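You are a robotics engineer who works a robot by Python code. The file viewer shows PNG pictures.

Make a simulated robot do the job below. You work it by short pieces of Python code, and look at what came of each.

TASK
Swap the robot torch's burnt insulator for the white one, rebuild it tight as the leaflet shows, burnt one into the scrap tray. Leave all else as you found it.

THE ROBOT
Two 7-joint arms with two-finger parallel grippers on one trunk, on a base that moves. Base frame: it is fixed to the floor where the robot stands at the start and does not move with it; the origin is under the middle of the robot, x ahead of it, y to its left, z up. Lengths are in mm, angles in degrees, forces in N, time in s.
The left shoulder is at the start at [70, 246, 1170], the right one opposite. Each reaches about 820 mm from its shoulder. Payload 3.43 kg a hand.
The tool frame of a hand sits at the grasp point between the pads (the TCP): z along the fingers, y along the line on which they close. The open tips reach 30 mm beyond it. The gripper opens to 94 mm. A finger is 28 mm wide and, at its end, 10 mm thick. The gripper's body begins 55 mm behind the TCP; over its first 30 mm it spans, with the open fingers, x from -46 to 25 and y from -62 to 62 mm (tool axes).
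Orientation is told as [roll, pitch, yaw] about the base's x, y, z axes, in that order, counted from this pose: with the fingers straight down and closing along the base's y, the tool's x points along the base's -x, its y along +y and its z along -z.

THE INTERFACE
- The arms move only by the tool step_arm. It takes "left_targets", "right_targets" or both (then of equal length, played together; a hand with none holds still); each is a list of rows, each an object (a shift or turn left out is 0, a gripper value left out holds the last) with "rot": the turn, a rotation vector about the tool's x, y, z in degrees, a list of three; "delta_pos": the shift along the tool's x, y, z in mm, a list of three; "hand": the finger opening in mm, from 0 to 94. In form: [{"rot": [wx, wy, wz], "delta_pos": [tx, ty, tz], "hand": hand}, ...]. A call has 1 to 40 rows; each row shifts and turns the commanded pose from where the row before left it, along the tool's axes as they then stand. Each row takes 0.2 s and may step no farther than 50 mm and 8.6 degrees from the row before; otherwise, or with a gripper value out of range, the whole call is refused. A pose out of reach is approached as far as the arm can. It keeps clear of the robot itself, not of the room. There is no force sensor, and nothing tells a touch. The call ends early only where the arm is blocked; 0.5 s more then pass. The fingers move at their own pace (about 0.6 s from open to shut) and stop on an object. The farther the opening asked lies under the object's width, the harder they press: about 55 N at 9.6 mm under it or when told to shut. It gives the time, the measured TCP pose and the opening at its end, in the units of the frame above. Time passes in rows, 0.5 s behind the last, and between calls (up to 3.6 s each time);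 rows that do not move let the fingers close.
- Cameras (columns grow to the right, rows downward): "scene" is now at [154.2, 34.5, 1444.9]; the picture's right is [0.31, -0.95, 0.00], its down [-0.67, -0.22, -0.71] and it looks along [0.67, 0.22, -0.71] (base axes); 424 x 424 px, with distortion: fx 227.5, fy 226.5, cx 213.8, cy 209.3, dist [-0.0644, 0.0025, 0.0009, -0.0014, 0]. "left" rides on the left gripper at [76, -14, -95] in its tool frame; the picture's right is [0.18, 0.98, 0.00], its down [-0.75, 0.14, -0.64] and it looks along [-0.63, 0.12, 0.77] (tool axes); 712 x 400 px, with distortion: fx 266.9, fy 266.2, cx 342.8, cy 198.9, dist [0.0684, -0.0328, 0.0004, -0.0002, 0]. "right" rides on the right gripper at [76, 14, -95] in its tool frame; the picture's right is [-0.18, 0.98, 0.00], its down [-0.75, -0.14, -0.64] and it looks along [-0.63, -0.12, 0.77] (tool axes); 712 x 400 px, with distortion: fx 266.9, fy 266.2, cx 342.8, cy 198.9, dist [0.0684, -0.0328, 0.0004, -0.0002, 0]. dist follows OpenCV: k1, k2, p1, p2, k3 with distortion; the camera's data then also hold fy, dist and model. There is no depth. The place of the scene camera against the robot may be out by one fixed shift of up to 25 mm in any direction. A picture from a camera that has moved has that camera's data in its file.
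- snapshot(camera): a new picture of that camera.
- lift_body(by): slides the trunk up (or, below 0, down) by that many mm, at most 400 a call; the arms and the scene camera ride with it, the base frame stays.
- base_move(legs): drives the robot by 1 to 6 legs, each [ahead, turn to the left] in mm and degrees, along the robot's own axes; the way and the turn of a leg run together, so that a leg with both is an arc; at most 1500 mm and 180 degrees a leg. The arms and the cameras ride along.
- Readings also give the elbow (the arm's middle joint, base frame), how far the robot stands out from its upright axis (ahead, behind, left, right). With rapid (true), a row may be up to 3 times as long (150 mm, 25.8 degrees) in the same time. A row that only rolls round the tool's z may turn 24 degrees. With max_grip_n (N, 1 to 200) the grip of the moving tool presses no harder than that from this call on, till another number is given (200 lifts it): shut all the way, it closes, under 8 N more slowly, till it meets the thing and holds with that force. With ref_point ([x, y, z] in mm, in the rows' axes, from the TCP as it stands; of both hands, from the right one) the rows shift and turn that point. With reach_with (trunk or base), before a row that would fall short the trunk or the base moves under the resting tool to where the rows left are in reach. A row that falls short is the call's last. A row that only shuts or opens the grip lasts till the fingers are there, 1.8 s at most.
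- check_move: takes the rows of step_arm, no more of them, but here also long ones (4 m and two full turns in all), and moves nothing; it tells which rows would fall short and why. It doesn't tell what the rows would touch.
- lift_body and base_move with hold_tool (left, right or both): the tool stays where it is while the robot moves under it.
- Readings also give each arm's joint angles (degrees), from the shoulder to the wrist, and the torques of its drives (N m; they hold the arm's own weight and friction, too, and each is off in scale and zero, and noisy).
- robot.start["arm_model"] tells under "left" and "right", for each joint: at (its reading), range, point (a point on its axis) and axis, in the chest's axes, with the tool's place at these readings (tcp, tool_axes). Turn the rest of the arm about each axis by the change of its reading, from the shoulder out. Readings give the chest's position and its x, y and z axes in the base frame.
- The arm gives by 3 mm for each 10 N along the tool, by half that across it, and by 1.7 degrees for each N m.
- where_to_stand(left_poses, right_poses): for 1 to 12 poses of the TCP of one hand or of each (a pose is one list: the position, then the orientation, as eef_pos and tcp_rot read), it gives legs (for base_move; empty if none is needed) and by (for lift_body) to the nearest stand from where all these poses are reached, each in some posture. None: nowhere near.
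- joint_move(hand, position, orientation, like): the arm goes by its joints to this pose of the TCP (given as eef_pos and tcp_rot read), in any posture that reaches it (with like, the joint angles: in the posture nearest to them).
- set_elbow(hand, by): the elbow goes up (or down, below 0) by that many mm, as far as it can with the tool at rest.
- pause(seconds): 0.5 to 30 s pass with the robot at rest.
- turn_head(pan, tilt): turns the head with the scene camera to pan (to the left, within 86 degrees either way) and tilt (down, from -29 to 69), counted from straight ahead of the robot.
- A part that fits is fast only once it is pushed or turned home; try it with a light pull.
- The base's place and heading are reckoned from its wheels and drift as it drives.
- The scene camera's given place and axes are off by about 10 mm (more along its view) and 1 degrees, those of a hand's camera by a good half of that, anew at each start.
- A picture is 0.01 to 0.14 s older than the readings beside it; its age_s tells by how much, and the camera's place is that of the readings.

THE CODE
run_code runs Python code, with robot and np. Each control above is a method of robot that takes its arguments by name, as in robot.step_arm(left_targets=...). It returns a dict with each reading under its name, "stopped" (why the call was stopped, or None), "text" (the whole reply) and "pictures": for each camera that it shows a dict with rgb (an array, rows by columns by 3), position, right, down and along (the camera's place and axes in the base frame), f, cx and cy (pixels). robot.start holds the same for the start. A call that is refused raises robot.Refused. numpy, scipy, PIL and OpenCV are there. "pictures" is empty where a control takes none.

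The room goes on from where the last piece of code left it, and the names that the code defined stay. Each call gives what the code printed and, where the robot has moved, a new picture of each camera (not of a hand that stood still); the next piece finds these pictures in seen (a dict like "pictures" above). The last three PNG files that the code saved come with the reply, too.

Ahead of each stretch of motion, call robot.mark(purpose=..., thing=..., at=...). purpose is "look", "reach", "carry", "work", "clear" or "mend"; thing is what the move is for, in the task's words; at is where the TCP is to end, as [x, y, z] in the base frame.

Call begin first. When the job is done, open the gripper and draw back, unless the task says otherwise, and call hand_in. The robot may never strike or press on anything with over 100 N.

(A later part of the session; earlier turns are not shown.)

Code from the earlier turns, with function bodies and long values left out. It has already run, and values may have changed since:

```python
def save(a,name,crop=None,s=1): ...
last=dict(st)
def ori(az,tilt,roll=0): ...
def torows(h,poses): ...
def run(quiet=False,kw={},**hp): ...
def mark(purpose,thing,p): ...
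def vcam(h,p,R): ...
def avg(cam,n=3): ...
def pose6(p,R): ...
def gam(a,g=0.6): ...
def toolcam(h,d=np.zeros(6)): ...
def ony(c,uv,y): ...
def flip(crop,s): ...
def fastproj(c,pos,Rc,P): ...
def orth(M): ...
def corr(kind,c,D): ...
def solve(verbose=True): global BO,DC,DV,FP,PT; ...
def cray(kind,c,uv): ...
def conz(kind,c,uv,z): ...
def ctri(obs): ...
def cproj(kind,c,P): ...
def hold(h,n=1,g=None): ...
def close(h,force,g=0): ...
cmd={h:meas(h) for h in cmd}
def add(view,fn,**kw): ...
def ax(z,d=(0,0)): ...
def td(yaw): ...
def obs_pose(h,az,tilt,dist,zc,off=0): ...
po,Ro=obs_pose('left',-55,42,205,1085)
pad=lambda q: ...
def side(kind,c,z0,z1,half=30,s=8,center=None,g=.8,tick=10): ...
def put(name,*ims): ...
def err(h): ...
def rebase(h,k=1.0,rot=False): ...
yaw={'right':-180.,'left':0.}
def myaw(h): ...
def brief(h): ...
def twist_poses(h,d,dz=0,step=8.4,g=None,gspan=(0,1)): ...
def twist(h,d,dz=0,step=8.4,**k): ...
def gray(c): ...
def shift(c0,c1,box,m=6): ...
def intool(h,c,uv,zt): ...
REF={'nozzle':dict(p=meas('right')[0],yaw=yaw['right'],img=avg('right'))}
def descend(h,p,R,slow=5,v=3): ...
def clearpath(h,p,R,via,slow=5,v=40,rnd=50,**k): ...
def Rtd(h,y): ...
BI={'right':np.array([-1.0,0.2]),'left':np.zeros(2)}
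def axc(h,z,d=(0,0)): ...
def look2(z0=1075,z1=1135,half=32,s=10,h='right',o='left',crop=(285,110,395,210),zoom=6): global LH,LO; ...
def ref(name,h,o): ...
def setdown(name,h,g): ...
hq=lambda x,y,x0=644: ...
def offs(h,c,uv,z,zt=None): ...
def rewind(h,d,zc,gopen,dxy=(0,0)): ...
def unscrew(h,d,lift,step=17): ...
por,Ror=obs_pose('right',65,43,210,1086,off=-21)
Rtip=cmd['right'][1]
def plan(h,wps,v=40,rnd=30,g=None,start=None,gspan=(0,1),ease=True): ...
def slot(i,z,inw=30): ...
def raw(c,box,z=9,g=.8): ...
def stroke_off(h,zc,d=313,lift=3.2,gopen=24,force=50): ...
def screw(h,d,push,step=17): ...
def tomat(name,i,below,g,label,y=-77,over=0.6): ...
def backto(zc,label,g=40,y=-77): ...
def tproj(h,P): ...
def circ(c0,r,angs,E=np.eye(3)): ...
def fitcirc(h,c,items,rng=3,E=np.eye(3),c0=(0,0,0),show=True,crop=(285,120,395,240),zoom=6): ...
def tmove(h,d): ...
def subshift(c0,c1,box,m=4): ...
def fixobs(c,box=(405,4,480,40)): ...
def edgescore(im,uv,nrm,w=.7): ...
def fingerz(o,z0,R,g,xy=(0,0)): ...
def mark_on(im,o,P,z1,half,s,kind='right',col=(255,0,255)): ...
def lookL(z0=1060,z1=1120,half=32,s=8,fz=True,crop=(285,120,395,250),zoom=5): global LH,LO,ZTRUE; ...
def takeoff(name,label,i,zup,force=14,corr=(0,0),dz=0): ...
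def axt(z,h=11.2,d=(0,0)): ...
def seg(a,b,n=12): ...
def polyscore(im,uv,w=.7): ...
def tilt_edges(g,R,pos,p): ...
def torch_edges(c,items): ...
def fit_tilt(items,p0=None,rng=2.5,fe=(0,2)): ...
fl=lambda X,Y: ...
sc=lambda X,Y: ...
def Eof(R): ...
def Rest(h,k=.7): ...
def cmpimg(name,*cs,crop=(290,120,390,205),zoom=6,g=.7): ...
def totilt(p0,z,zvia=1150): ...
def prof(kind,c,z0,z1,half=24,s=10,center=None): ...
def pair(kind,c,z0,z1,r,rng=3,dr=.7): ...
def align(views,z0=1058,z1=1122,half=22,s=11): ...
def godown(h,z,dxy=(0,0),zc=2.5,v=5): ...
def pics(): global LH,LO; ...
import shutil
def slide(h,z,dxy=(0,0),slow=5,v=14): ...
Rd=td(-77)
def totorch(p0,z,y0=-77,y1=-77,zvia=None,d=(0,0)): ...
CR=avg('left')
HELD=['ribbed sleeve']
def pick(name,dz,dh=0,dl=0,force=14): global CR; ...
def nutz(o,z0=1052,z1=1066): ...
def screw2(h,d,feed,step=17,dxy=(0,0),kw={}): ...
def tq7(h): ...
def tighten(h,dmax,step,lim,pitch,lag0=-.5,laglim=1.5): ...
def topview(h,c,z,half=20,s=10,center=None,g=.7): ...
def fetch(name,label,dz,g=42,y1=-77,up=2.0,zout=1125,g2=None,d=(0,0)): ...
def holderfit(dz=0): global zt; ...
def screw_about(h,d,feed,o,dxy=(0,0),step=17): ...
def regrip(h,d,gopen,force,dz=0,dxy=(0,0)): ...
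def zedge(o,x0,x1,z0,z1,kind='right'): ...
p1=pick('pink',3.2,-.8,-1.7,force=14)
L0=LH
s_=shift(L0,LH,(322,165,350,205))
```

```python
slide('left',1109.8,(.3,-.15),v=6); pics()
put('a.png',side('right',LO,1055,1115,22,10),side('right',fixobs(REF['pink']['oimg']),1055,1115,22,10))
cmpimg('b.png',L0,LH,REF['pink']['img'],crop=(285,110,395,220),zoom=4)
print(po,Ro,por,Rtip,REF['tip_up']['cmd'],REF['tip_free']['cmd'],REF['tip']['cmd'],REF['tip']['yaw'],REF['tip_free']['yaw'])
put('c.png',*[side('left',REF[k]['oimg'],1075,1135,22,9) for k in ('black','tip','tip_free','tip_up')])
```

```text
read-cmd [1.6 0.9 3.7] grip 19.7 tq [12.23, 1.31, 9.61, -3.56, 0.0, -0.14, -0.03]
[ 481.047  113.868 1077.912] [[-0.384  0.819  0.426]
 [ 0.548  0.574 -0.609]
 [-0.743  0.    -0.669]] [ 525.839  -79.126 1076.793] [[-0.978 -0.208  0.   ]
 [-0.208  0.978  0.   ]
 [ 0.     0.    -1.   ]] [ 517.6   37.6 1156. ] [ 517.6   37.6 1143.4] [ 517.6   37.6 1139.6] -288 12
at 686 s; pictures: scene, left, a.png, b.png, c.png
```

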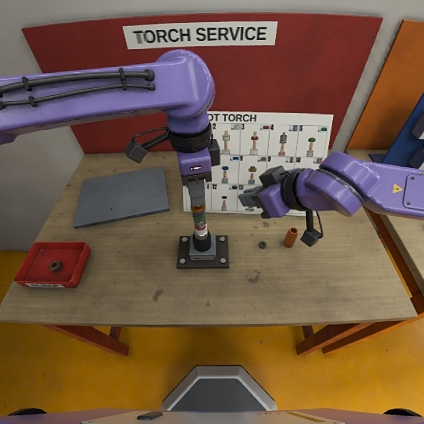

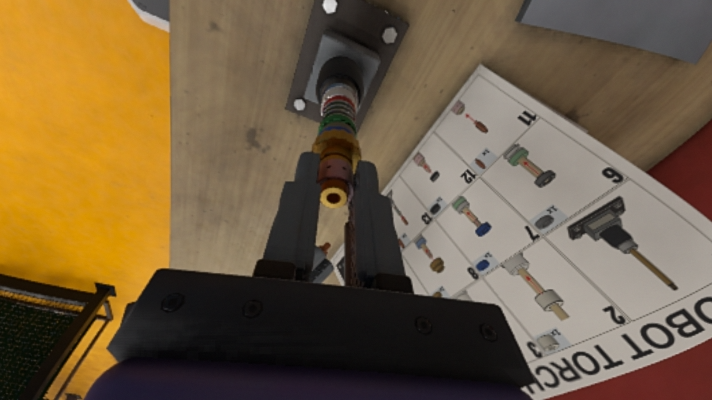

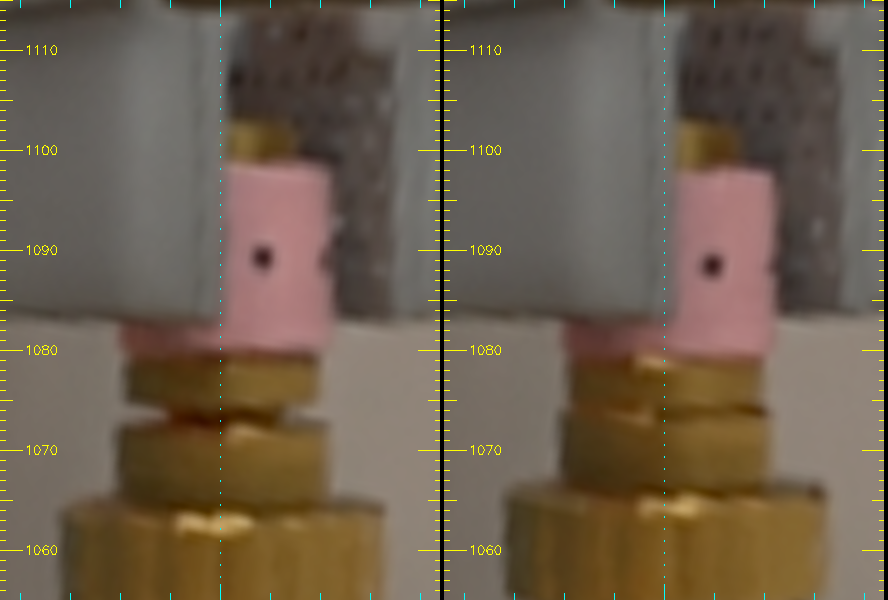

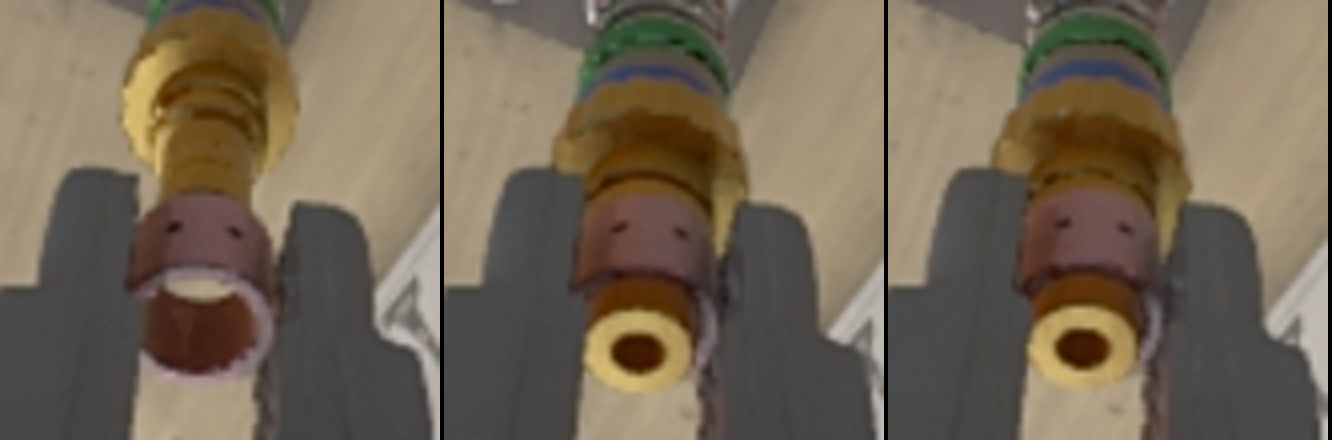

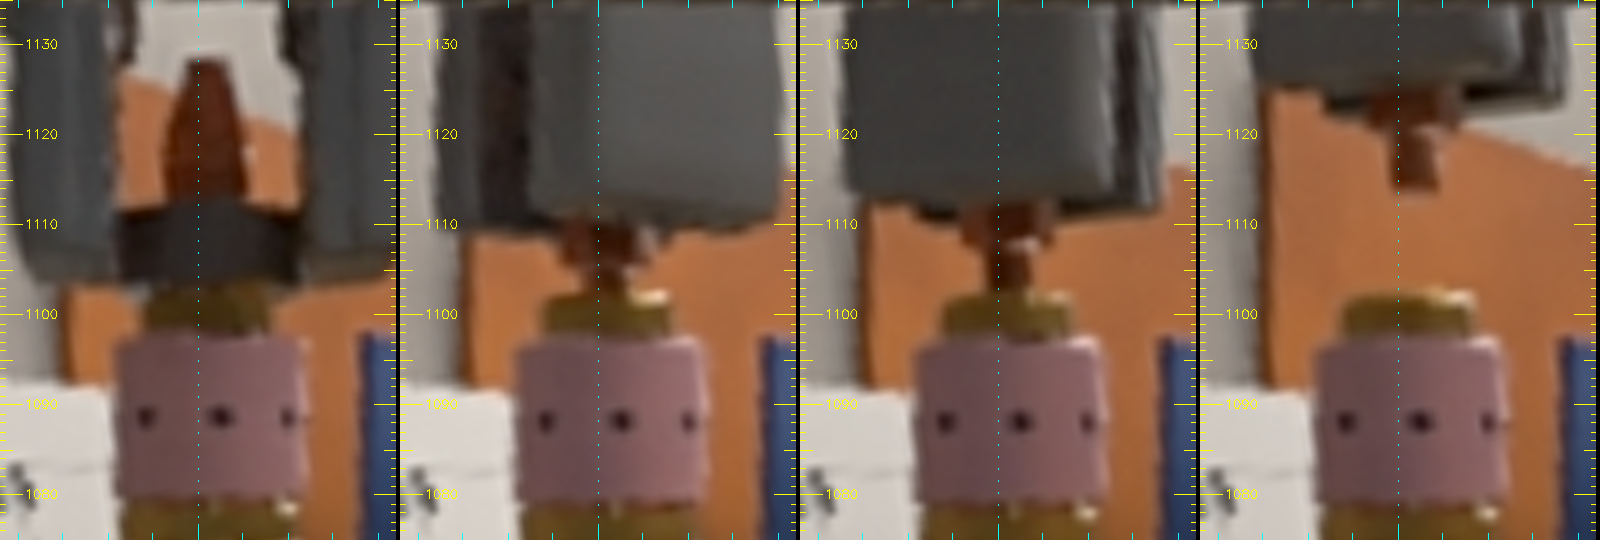

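```python
save(gam(REF['tip_up']['oimg']['rgb'],.8),'a.png',s=1.6); save(gam(REF['tip_up']['img']['rgb'],.8),'b.png',s=1.6)
cR=avg('right'); cmpimg('c.png',REF['tip_up']['img'],cR,crop=(305,130,375,215),zoom=7)
p0=cmd['left'][0]+[0,0,-.8]
psL=plan('left',[(np.array([p0[0],p0[1],1150.]),Rd),(np.array([495,110,1150.]),ori(-66,70)),(po,Ro)],v=40,rnd=30,start=(p0,Rd),g=80,gspan=(.3,1))
print(len(psL),robot.check_move(left_targets=torows('left',[(p0,Rd,None)]+psL))['text'][:300])
pT=axc('right',1150)
psR=plan('right',[(np.array([524,-62,1150.]),ori(34,62)),(pT+[0,-8,22],Rtip),(pT+[0,0,6],Rtip)],v=40,rnd=30)+descend('right',pT,Rtip,6,v=4)
print(len(psR),robot.check_move(right_targets=torows('right',psR))['text'][:300])
```

```text
11 every row is in reach
13 right hand would fall short: row 7, 8, 9, 10, 11 (row 7: the arm would meet the other arm; short by 15.0 mm and 5.0 degrees; no clear posture reaches the last pose from here; it does with the base 100.0 mm ahead and 0.0 to the left; with reach_with the robot looks for a place from which the rows are
at 686 s; pictures: scene, a.png, b.png, c.png
```

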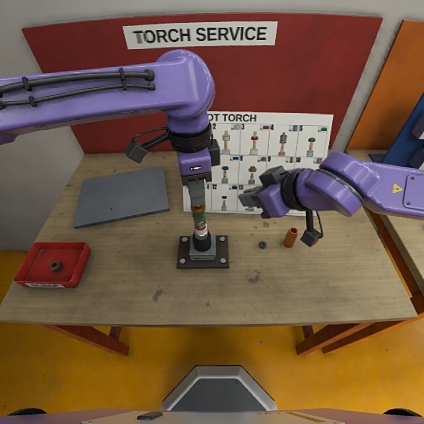

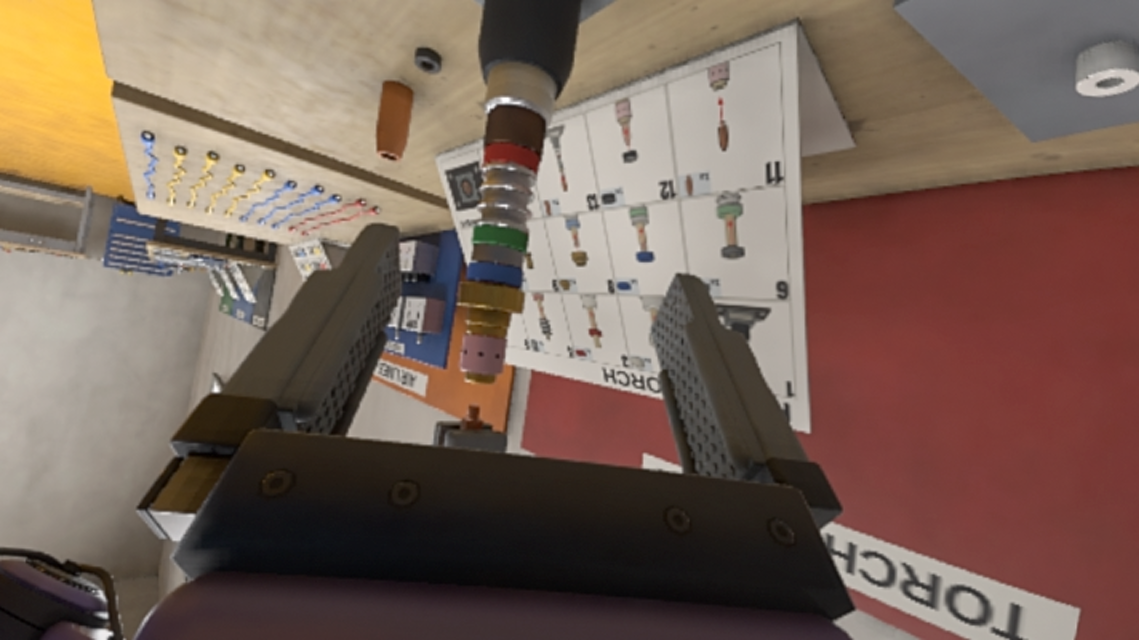

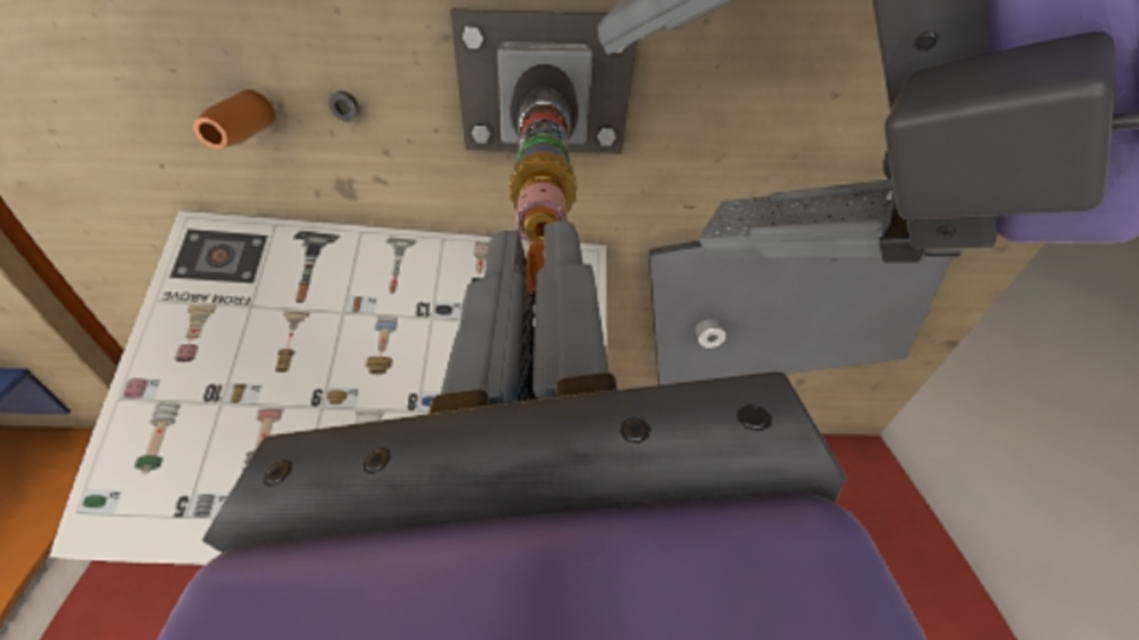

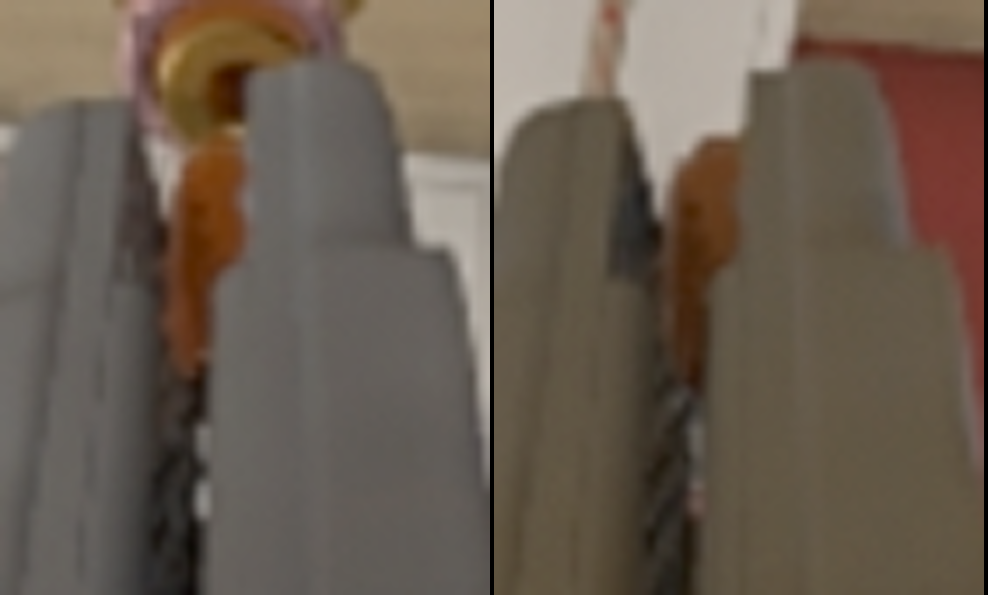

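```python
run(quiet=True,left=[(p0,Rd,None)])
mark('clear','pink diffuser',po)
run(quiet=True,left=hold('left',1,36))
psL=plan('left',[(np.array([p0[0],p0[1],1150.]),Rd),(np.array([495,110,1150.]),ori(-66,70)),(po,Ro)],v=40,rnd=30,g=94,gspan=(.3,1))
run(left=psL); pics()
put('a.png',side('right',LO,1040,1115,22,10),side('left',LH,1040,1115,22,10))
pT=axc('right',1151)
psR=plan('right',[(np.array([524,-62,1150.]),ori(34,62)),(pT+[0,-8,22],Rtip),(pT+[0,0,6],Rtip)],v=40,rnd=30)+descend('right',pT,Rtip,6,v=4)
print(len(psR),robot.check_move(right_targets=torows('right',psR))['text'][:400])
save(gam(LO['rgb'],.9)[::-1,::-1],'b.png',s=2)
```

```text
left t 689.8 pos [ 483.182  114.616 1079.7  ] err [2.134 0.748 1.788] roterr [0.993 0.402 0.536] grip 93.8 q [120.9, 72.2, 66.3, 136.4, -74.2, -46.8, 21.8] tq [7.5, -2.7, 10.39, -1.37, -0.07, 0.43, -0.12]
13 every row is in reach
at 690 s; pictures: scene, left, a.png, b.png
```

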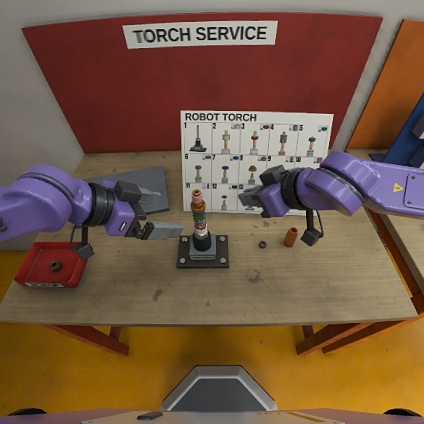

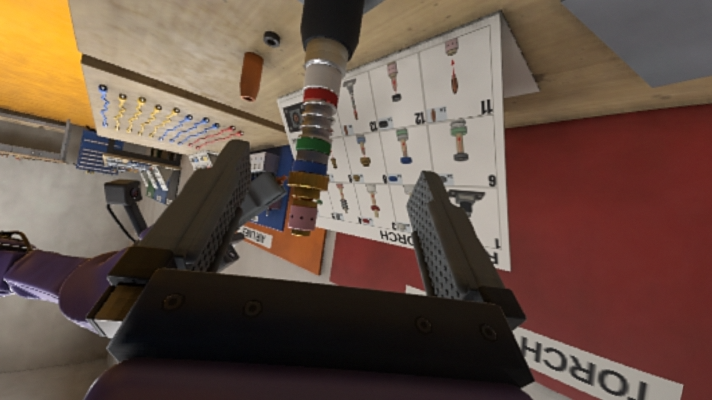

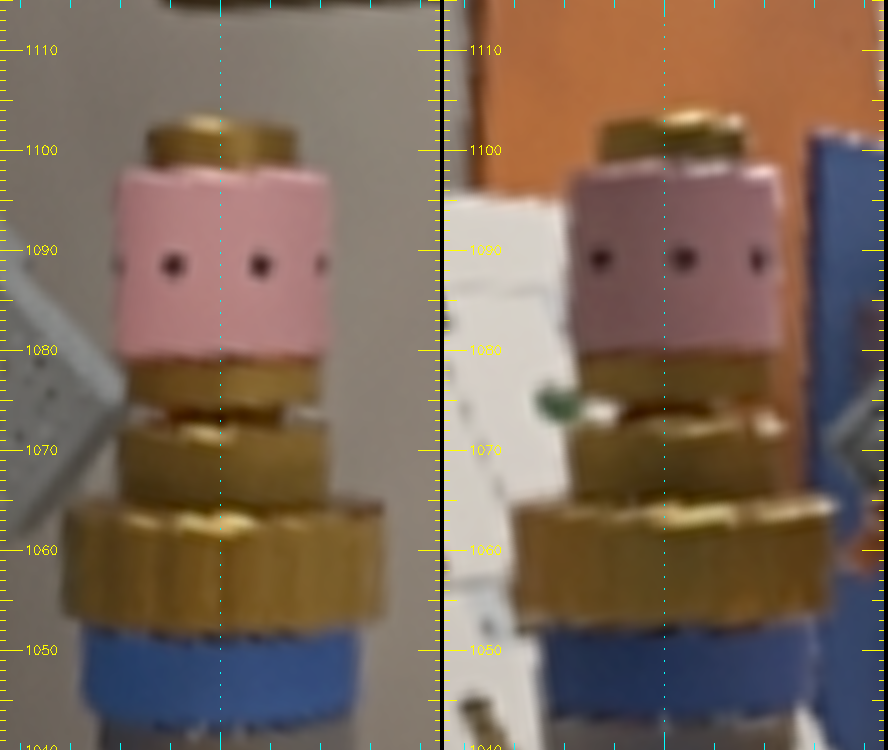

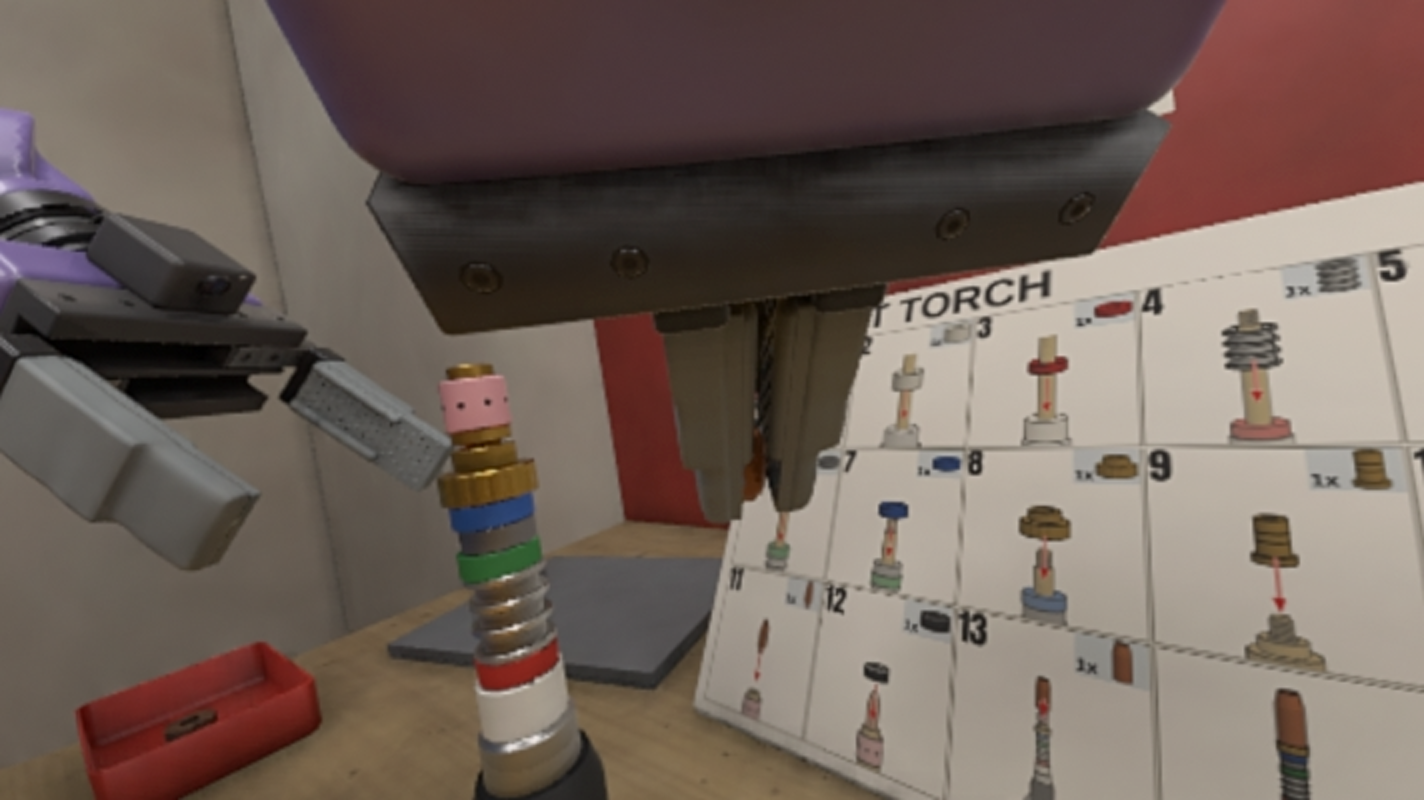

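```python
mark('carry','contact tip',ax(1140)); HELD[0]='contact tip'
run(right=psR); yaw['right']=12
def pics2():
    global LO,LH
    LO=avg('left',4);LH=avg('right',4)
pics2()
m=align([('left',LO,(1099.5,1102,7.3),(1110.5,1114,2.5))],z0=1080,z1=1135,s=14,half=18)
cmpimg('b.png',REF['tip_up']['img'],REF['tip_free']['img'],LH,crop=(310,90,370,190),zoom=8)
```

```text
right t 692.8 pos [ 518.584   36.265 1149.8  ] err [ 0.984 -1.335 -1.2  ] roterr [-0.  -0.2 -0.2] grip 8.2 q [128.8, 7.5, 70.9, 79.9, 97.3, 104.1, -160.7] tq [13.48, 4.32, 7.9, -4.38, -0.1, -0.03, 0.02]
left fixed 0.70 (r 6.90) part 1.15 (r 2.65) -> move -0.45 along [-0.84 -0.55]
at 693 s; pictures: scene, right, a.png, b.png
```

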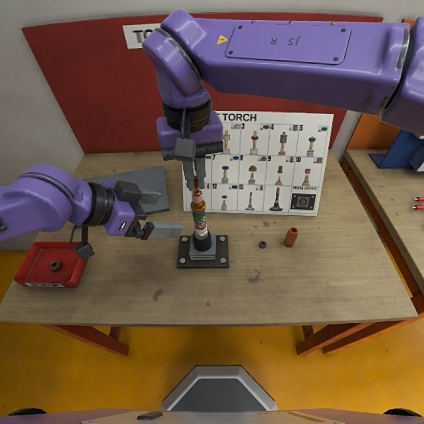

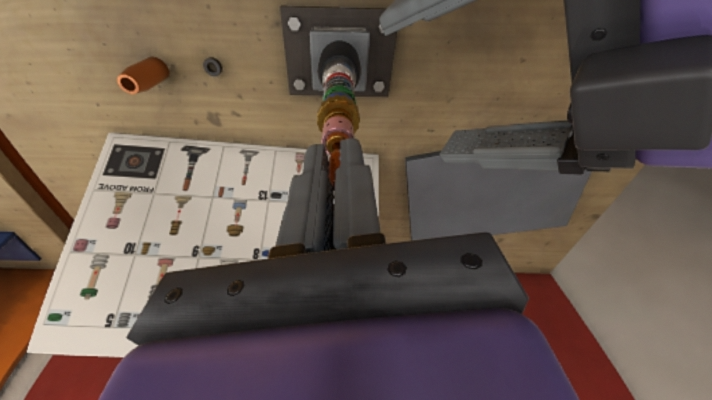

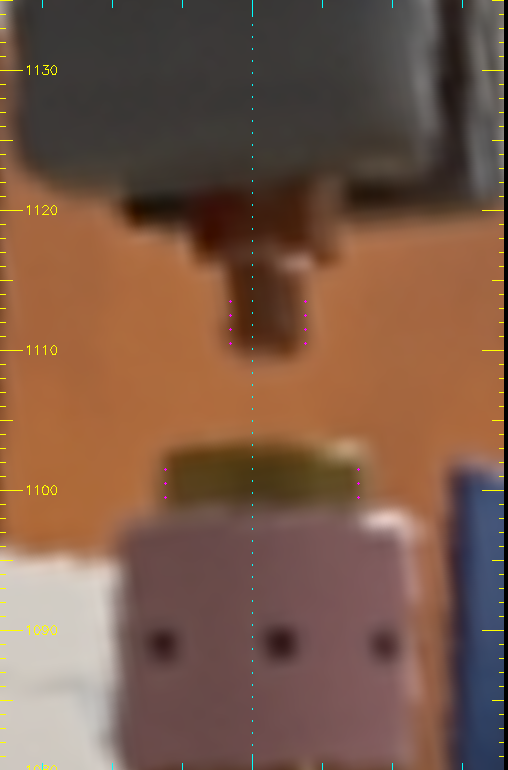

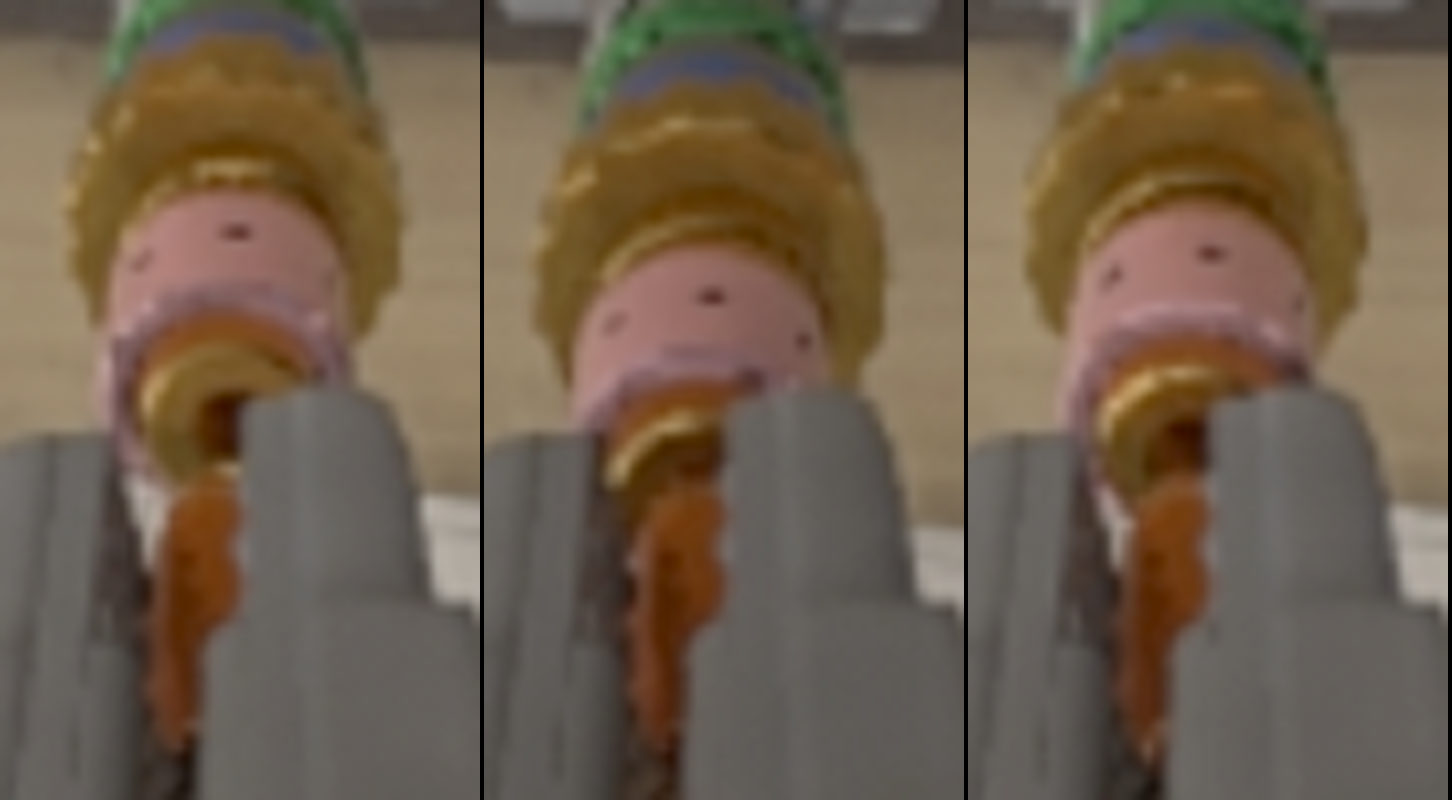

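```python
def Evert(h):
    Rr=Rest(h); ez=Rr.T@np.array([0,0,-1.]); ex=np.array([1,0,0.]); ex-=ez*(ex@ez); ex/=np.linalg.norm(ex); return np.stack([ex,np.cross(ez,ex),ez],1)
def tipfit(c,zt,zn=1064.5,E=None,hold_=True):
    E=np.eye(3) if E is None else E
    a,va=fitcirc('right',c,[(zt-zn,15.7,np.arange(-95,96,4.))],E=E,crop=(310,90,370,170),zoom=7)
    b,vb=fitcirc('right',c,[(zt-1102.3,7.2,np.arange(-110,10,4.))],E=E,c0=E@[a[0],a[1],0],rng=1.5,crop=(310,90,370,170),zoom=7)
    print('nut',a.round(2),'holder',(a+b).round(2)); return a,a+b,np.maximum(va,vb)
r0=tipfit(REF['tip_free']['img'],1142.0,1066); r1=tipfit(REF['tip_up']['img'],1154.2,1066); r2=tipfit(LH,1149.7)
put('a.png',r0[2],r1[2],r2[2]); print('move',tmove('right',r2[0]-r0[0]),tmove('right',r2[1]-r0[1]))
```

```text
nut [3.1 0.8] holder [ 4.3 -1.2]
nut [2.7 1.3] holder [ 4.3 -0.7]
nut [3.1 0.6] holder [ 4.7 -0.8]
move [ 0.042 -0.196] [-0.474  0.308]
at 693 s; pictures: a.png
```

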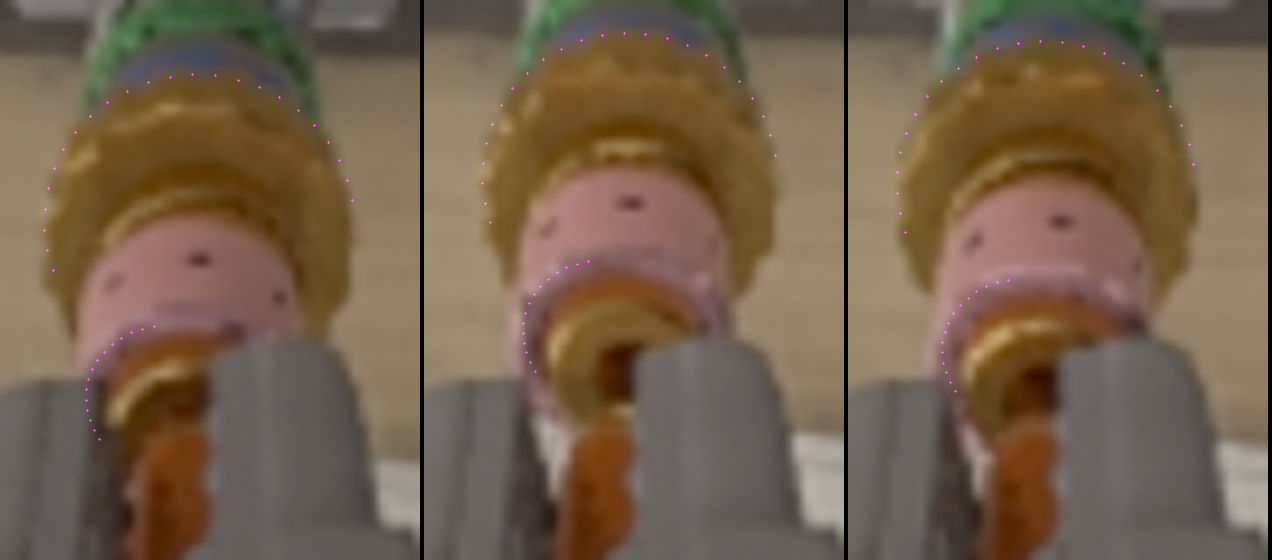

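```python
def tipfit(c,zt,zn=1054.3,E=None):
    E=np.eye(3) if E is None else E
    a,va=fitcirc('right',c,[(zt-zn,15.7,np.arange(-75,76,4.))],E=E,crop=(310,90,370,170),zoom=7)
    b,vb=fitcirc('right',c,[(zt-1102.3,7.2,np.arange(-110,10,4.))],E=E,c0=E@[-.5,0.3,0],rng=1.5,crop=(310,90,370,170),zoom=7); b=b+[-.5,.3]
    print('nut',a.round(2),'holder',b.round(2)); return a,b,np.maximum(va,vb)
r0=tipfit(REF['tip_free']['img'],1142.0,1055.8); r1=tipfit(REF['tip_up']['img'],1154.2,1055.8); r2=tipfit(LH,1149.7)
put('a.png',r0[2],r1[2],r2[2]); print('move',tmove('right',r2[0]-r0[0]),tmove('right',r2[1]-r0[1]))
```

```text
nut [-0.1 -0. ] holder [-0.5  0.7]
nut [-0.6  1. ] holder [0.5 0.4]
nut [-0.1  0.4] holder [-0.7  0.4]
move [-0.083  0.391] [ 0.258 -0.252]
at 693 s; pictures: a.png
```

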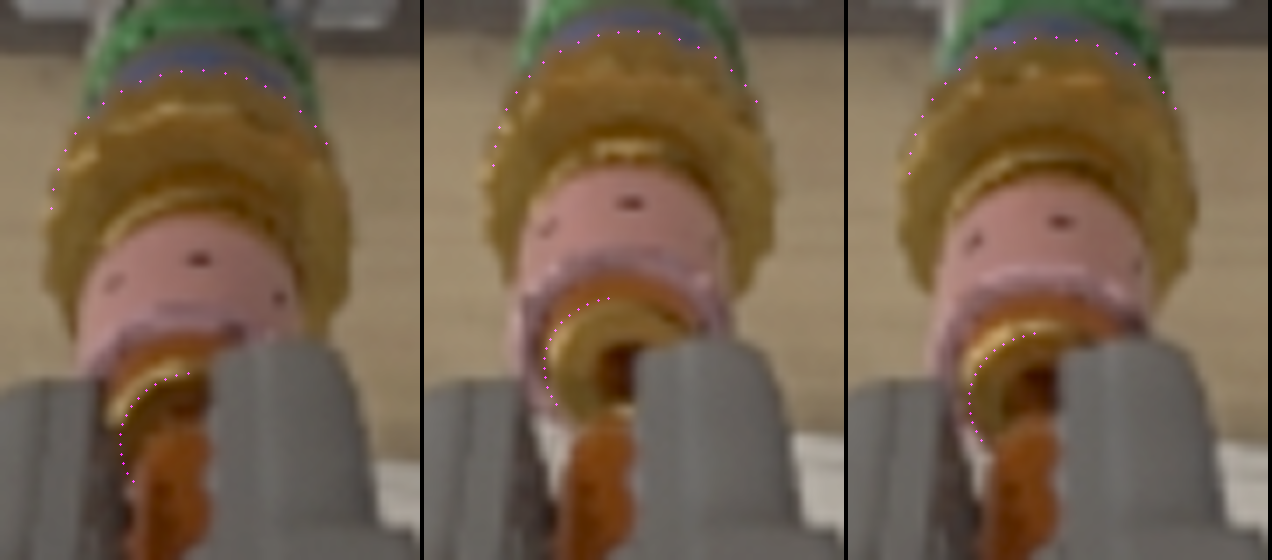

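```python
L0=LH
godown('right',1145.4,np.array([.1,.1]),zc=2.8,v=2.8); pics2()
m=align([('left',LO,(1099.5,1102,7.3),(1105,1108.5,2.5))],z0=1080,z1=1130,s=14,half=18)
r2=tipfit(LH,1149.7-5.6); put('b.png',r0[2],r2[2]); print('move',tmove('right',r2[0]-r0[0]),tmove('right',r2[1]-r0[1]))
```

```text
read-cmd [-0.4 -1.6 -0.3] grip 8.2 tq [13.45, 4.24, 7.76, -4.35, -0.09, -0.03, 0.03]
left fixed 0.70 (r 6.90) part 0.85 (r 2.55) -> move -0.15 along [-0.84 -0.55]
nut [0.2 0.2] holder [-0.3  0.2]
move [-0.335  0.133] [-0.092 -0.531]
at 694 s; pictures: scene, right, a.png, b.png
```

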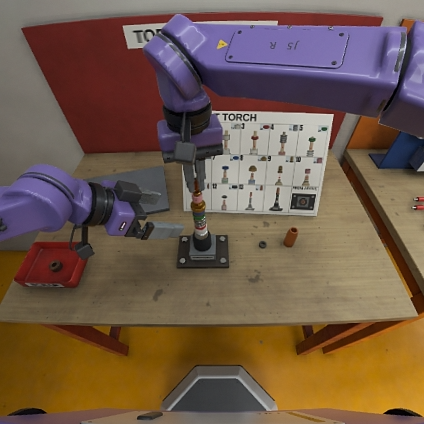

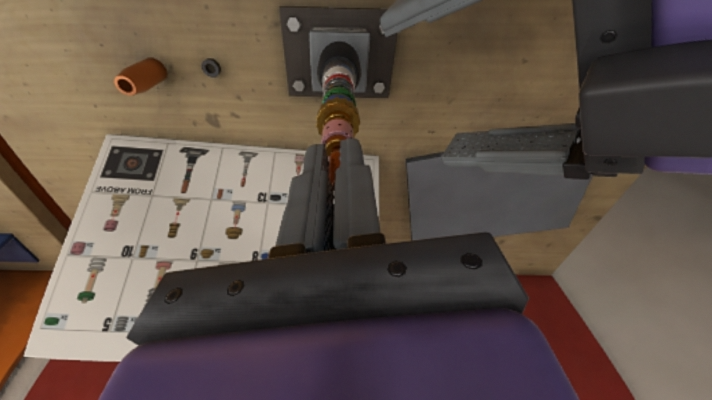

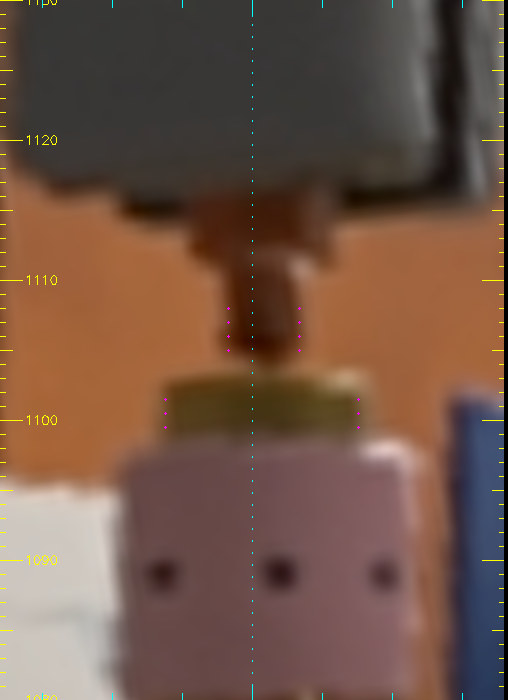

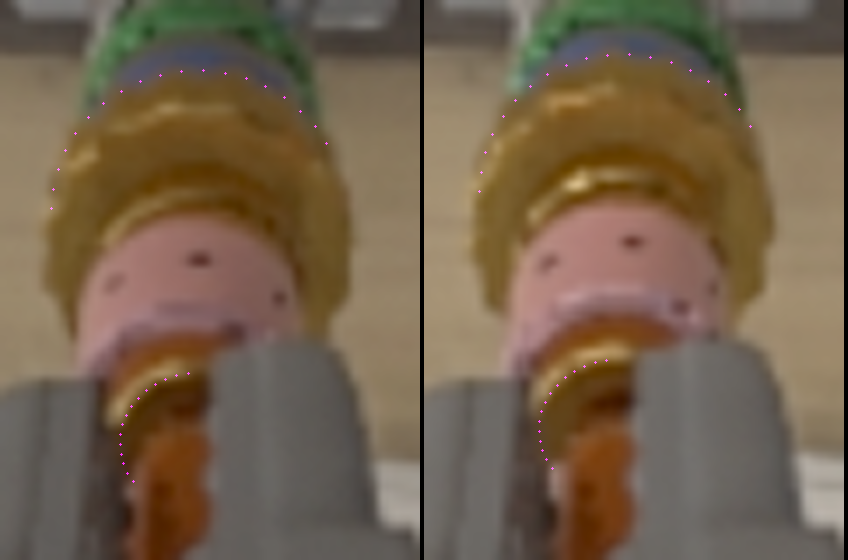

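```python
mark('work','contact tip',ax(1136))
godown('right',1140.2,np.array([0,0]),zc=1.8,v=1.8); pics2(); brief('right')
a0=side('left',LO,1085,1130,18,14); put('a.png',a0); cmpimg('b.png',L0,LH,crop=(310,110,370,190),zoom=8); print(shift(L0,LH,(330,150,340,182)))
```

```text
read-cmd [-0.1 -0.9  0.4] grip 8.2 tq [13.35, 4.29, 7.0, -4.52, -0.36, -0.13, -0.05]
r yaw 12.3 (lag 0.30) z 1140.6 (dz 0.4) xy-AX [ 0.01 -0.21] grip 8.2 J7 -160 tq7 -0.05 tq1 13.3
(0.125, 0.375, 0.93)
at 695 s; pictures: scene, right, a.png, b.png
```

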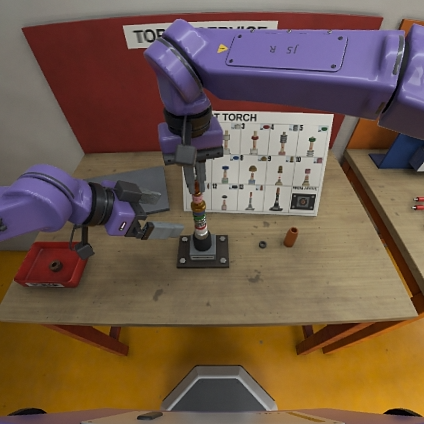

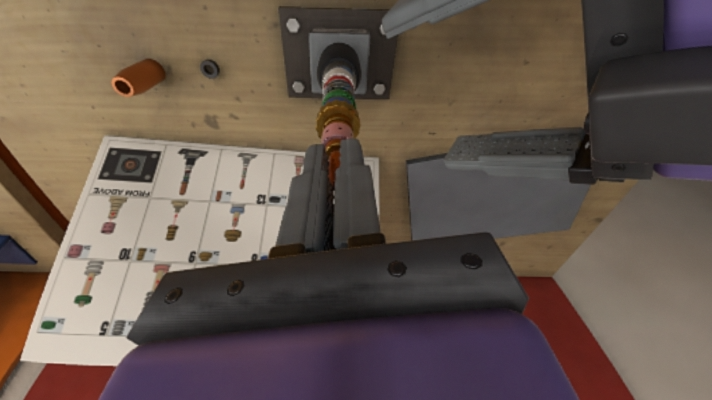

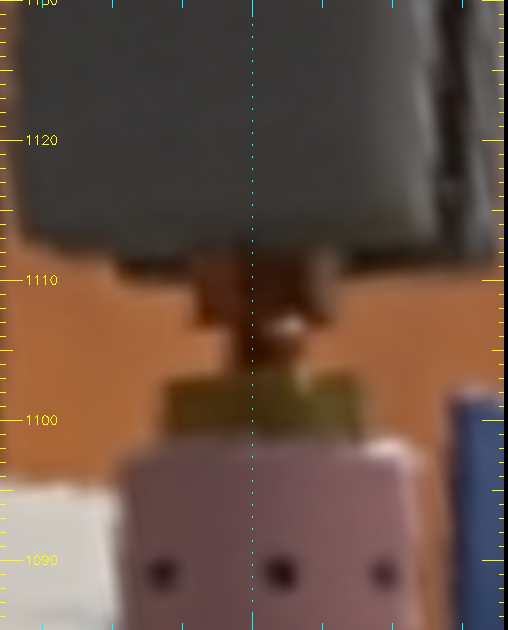

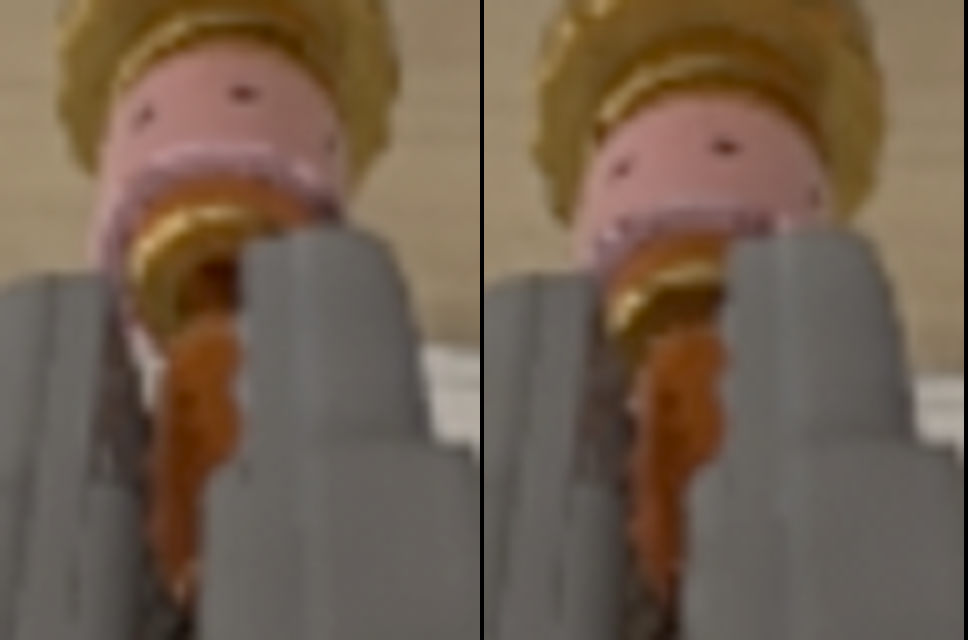

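```python
screw2('right',322,1.2); pics2()
put('a.png',a0,side('left',LO,1085,1130,18,14)); cmpimg('b.png',L0,LH,crop=(310,110,370,190),zoom=8)
```

```text
r yaw -309.9 (lag 0.10) z 1139.3 (dz 0.3) xy-AX [-0.09 -0.71] grip 8.2 J7 156 tq7 0.03 tq1 11.8
at 699 s; pictures: scene, right, a.png, b.png
```

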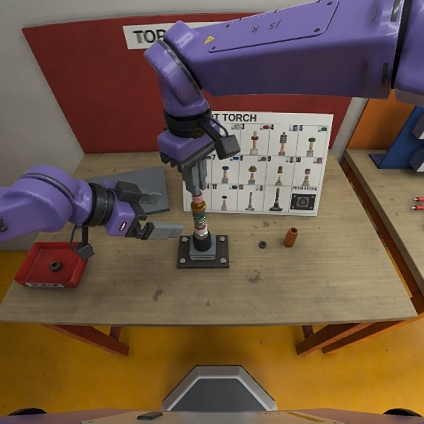

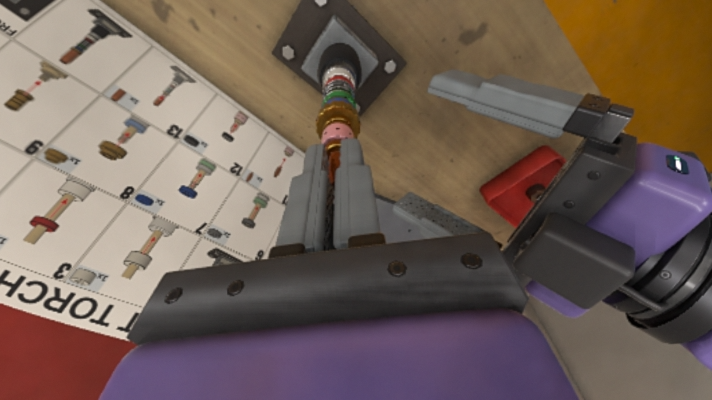

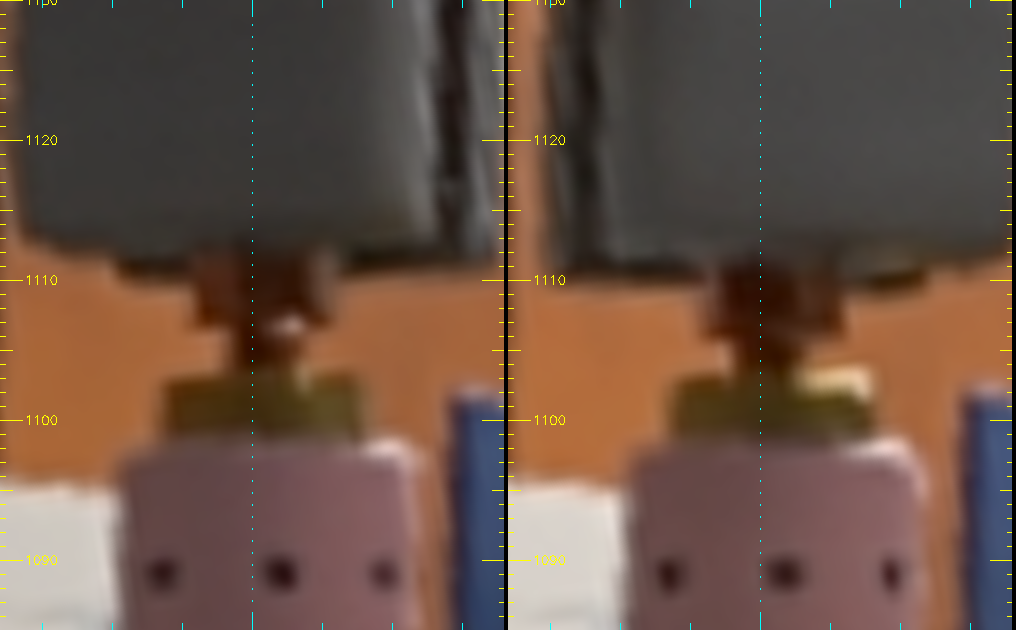

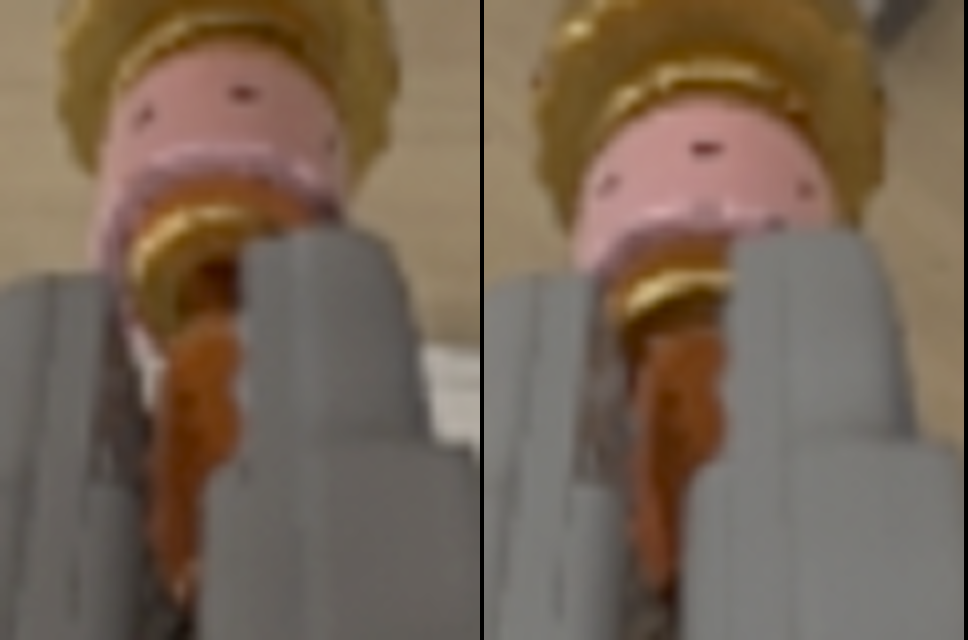

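```python
ims=[]
for k in range(3):
    regrip('right',300,19,45 if k<2 else 200)
    screw2('right',300,.85); pics2(); ims.append(side('left',LO,1090,1125,15,14))
    if abs(tq7('right'))>.15 or last['right_grip_width']>8.9: break
put('a.png',*ims)
```

```text
r yaw -9.8 (lag 0.20) z 1138.1 (dz -0.9) xy-AX [ 0.3  -0.55] grip 8.5 J7 -137 tq7 0.02 tq1 14.0
r yaw -309.5 (lag 0.50) z 1137.3 (dz -0.9) xy-AX [ 0.29 -0.33] grip 8.5 J7 156 tq7 0.03 tq1 13.1
r yaw -9.8 (lag 0.20) z 1139.1 (dz 0.9) xy-AX [ 1.08 -0.77] grip 8.1 J7 -137 tq7 0.04 tq1 13.9
r yaw -309.5 (lag 0.50) z 1137.6 (dz 0.3) xy-AX [0.26 0.11] grip 8.1 J7 157 tq7 0.02 tq1 13.1
r yaw -9.7 (lag 0.30) z 1136.6 (dz -0.7) xy-AX [-1.14 -1.14] grip 8.0 J7 -137 tq7 -0.05 tq1 13.9
r yaw -309.2 (lag 0.80) z 1136.5 (dz 0.0) xy-AX [0.3  0.21] grip 8.0 J7 157 tq7 0.04 tq1 13.1
at 726 s; pictures: scene, right, a.png
```

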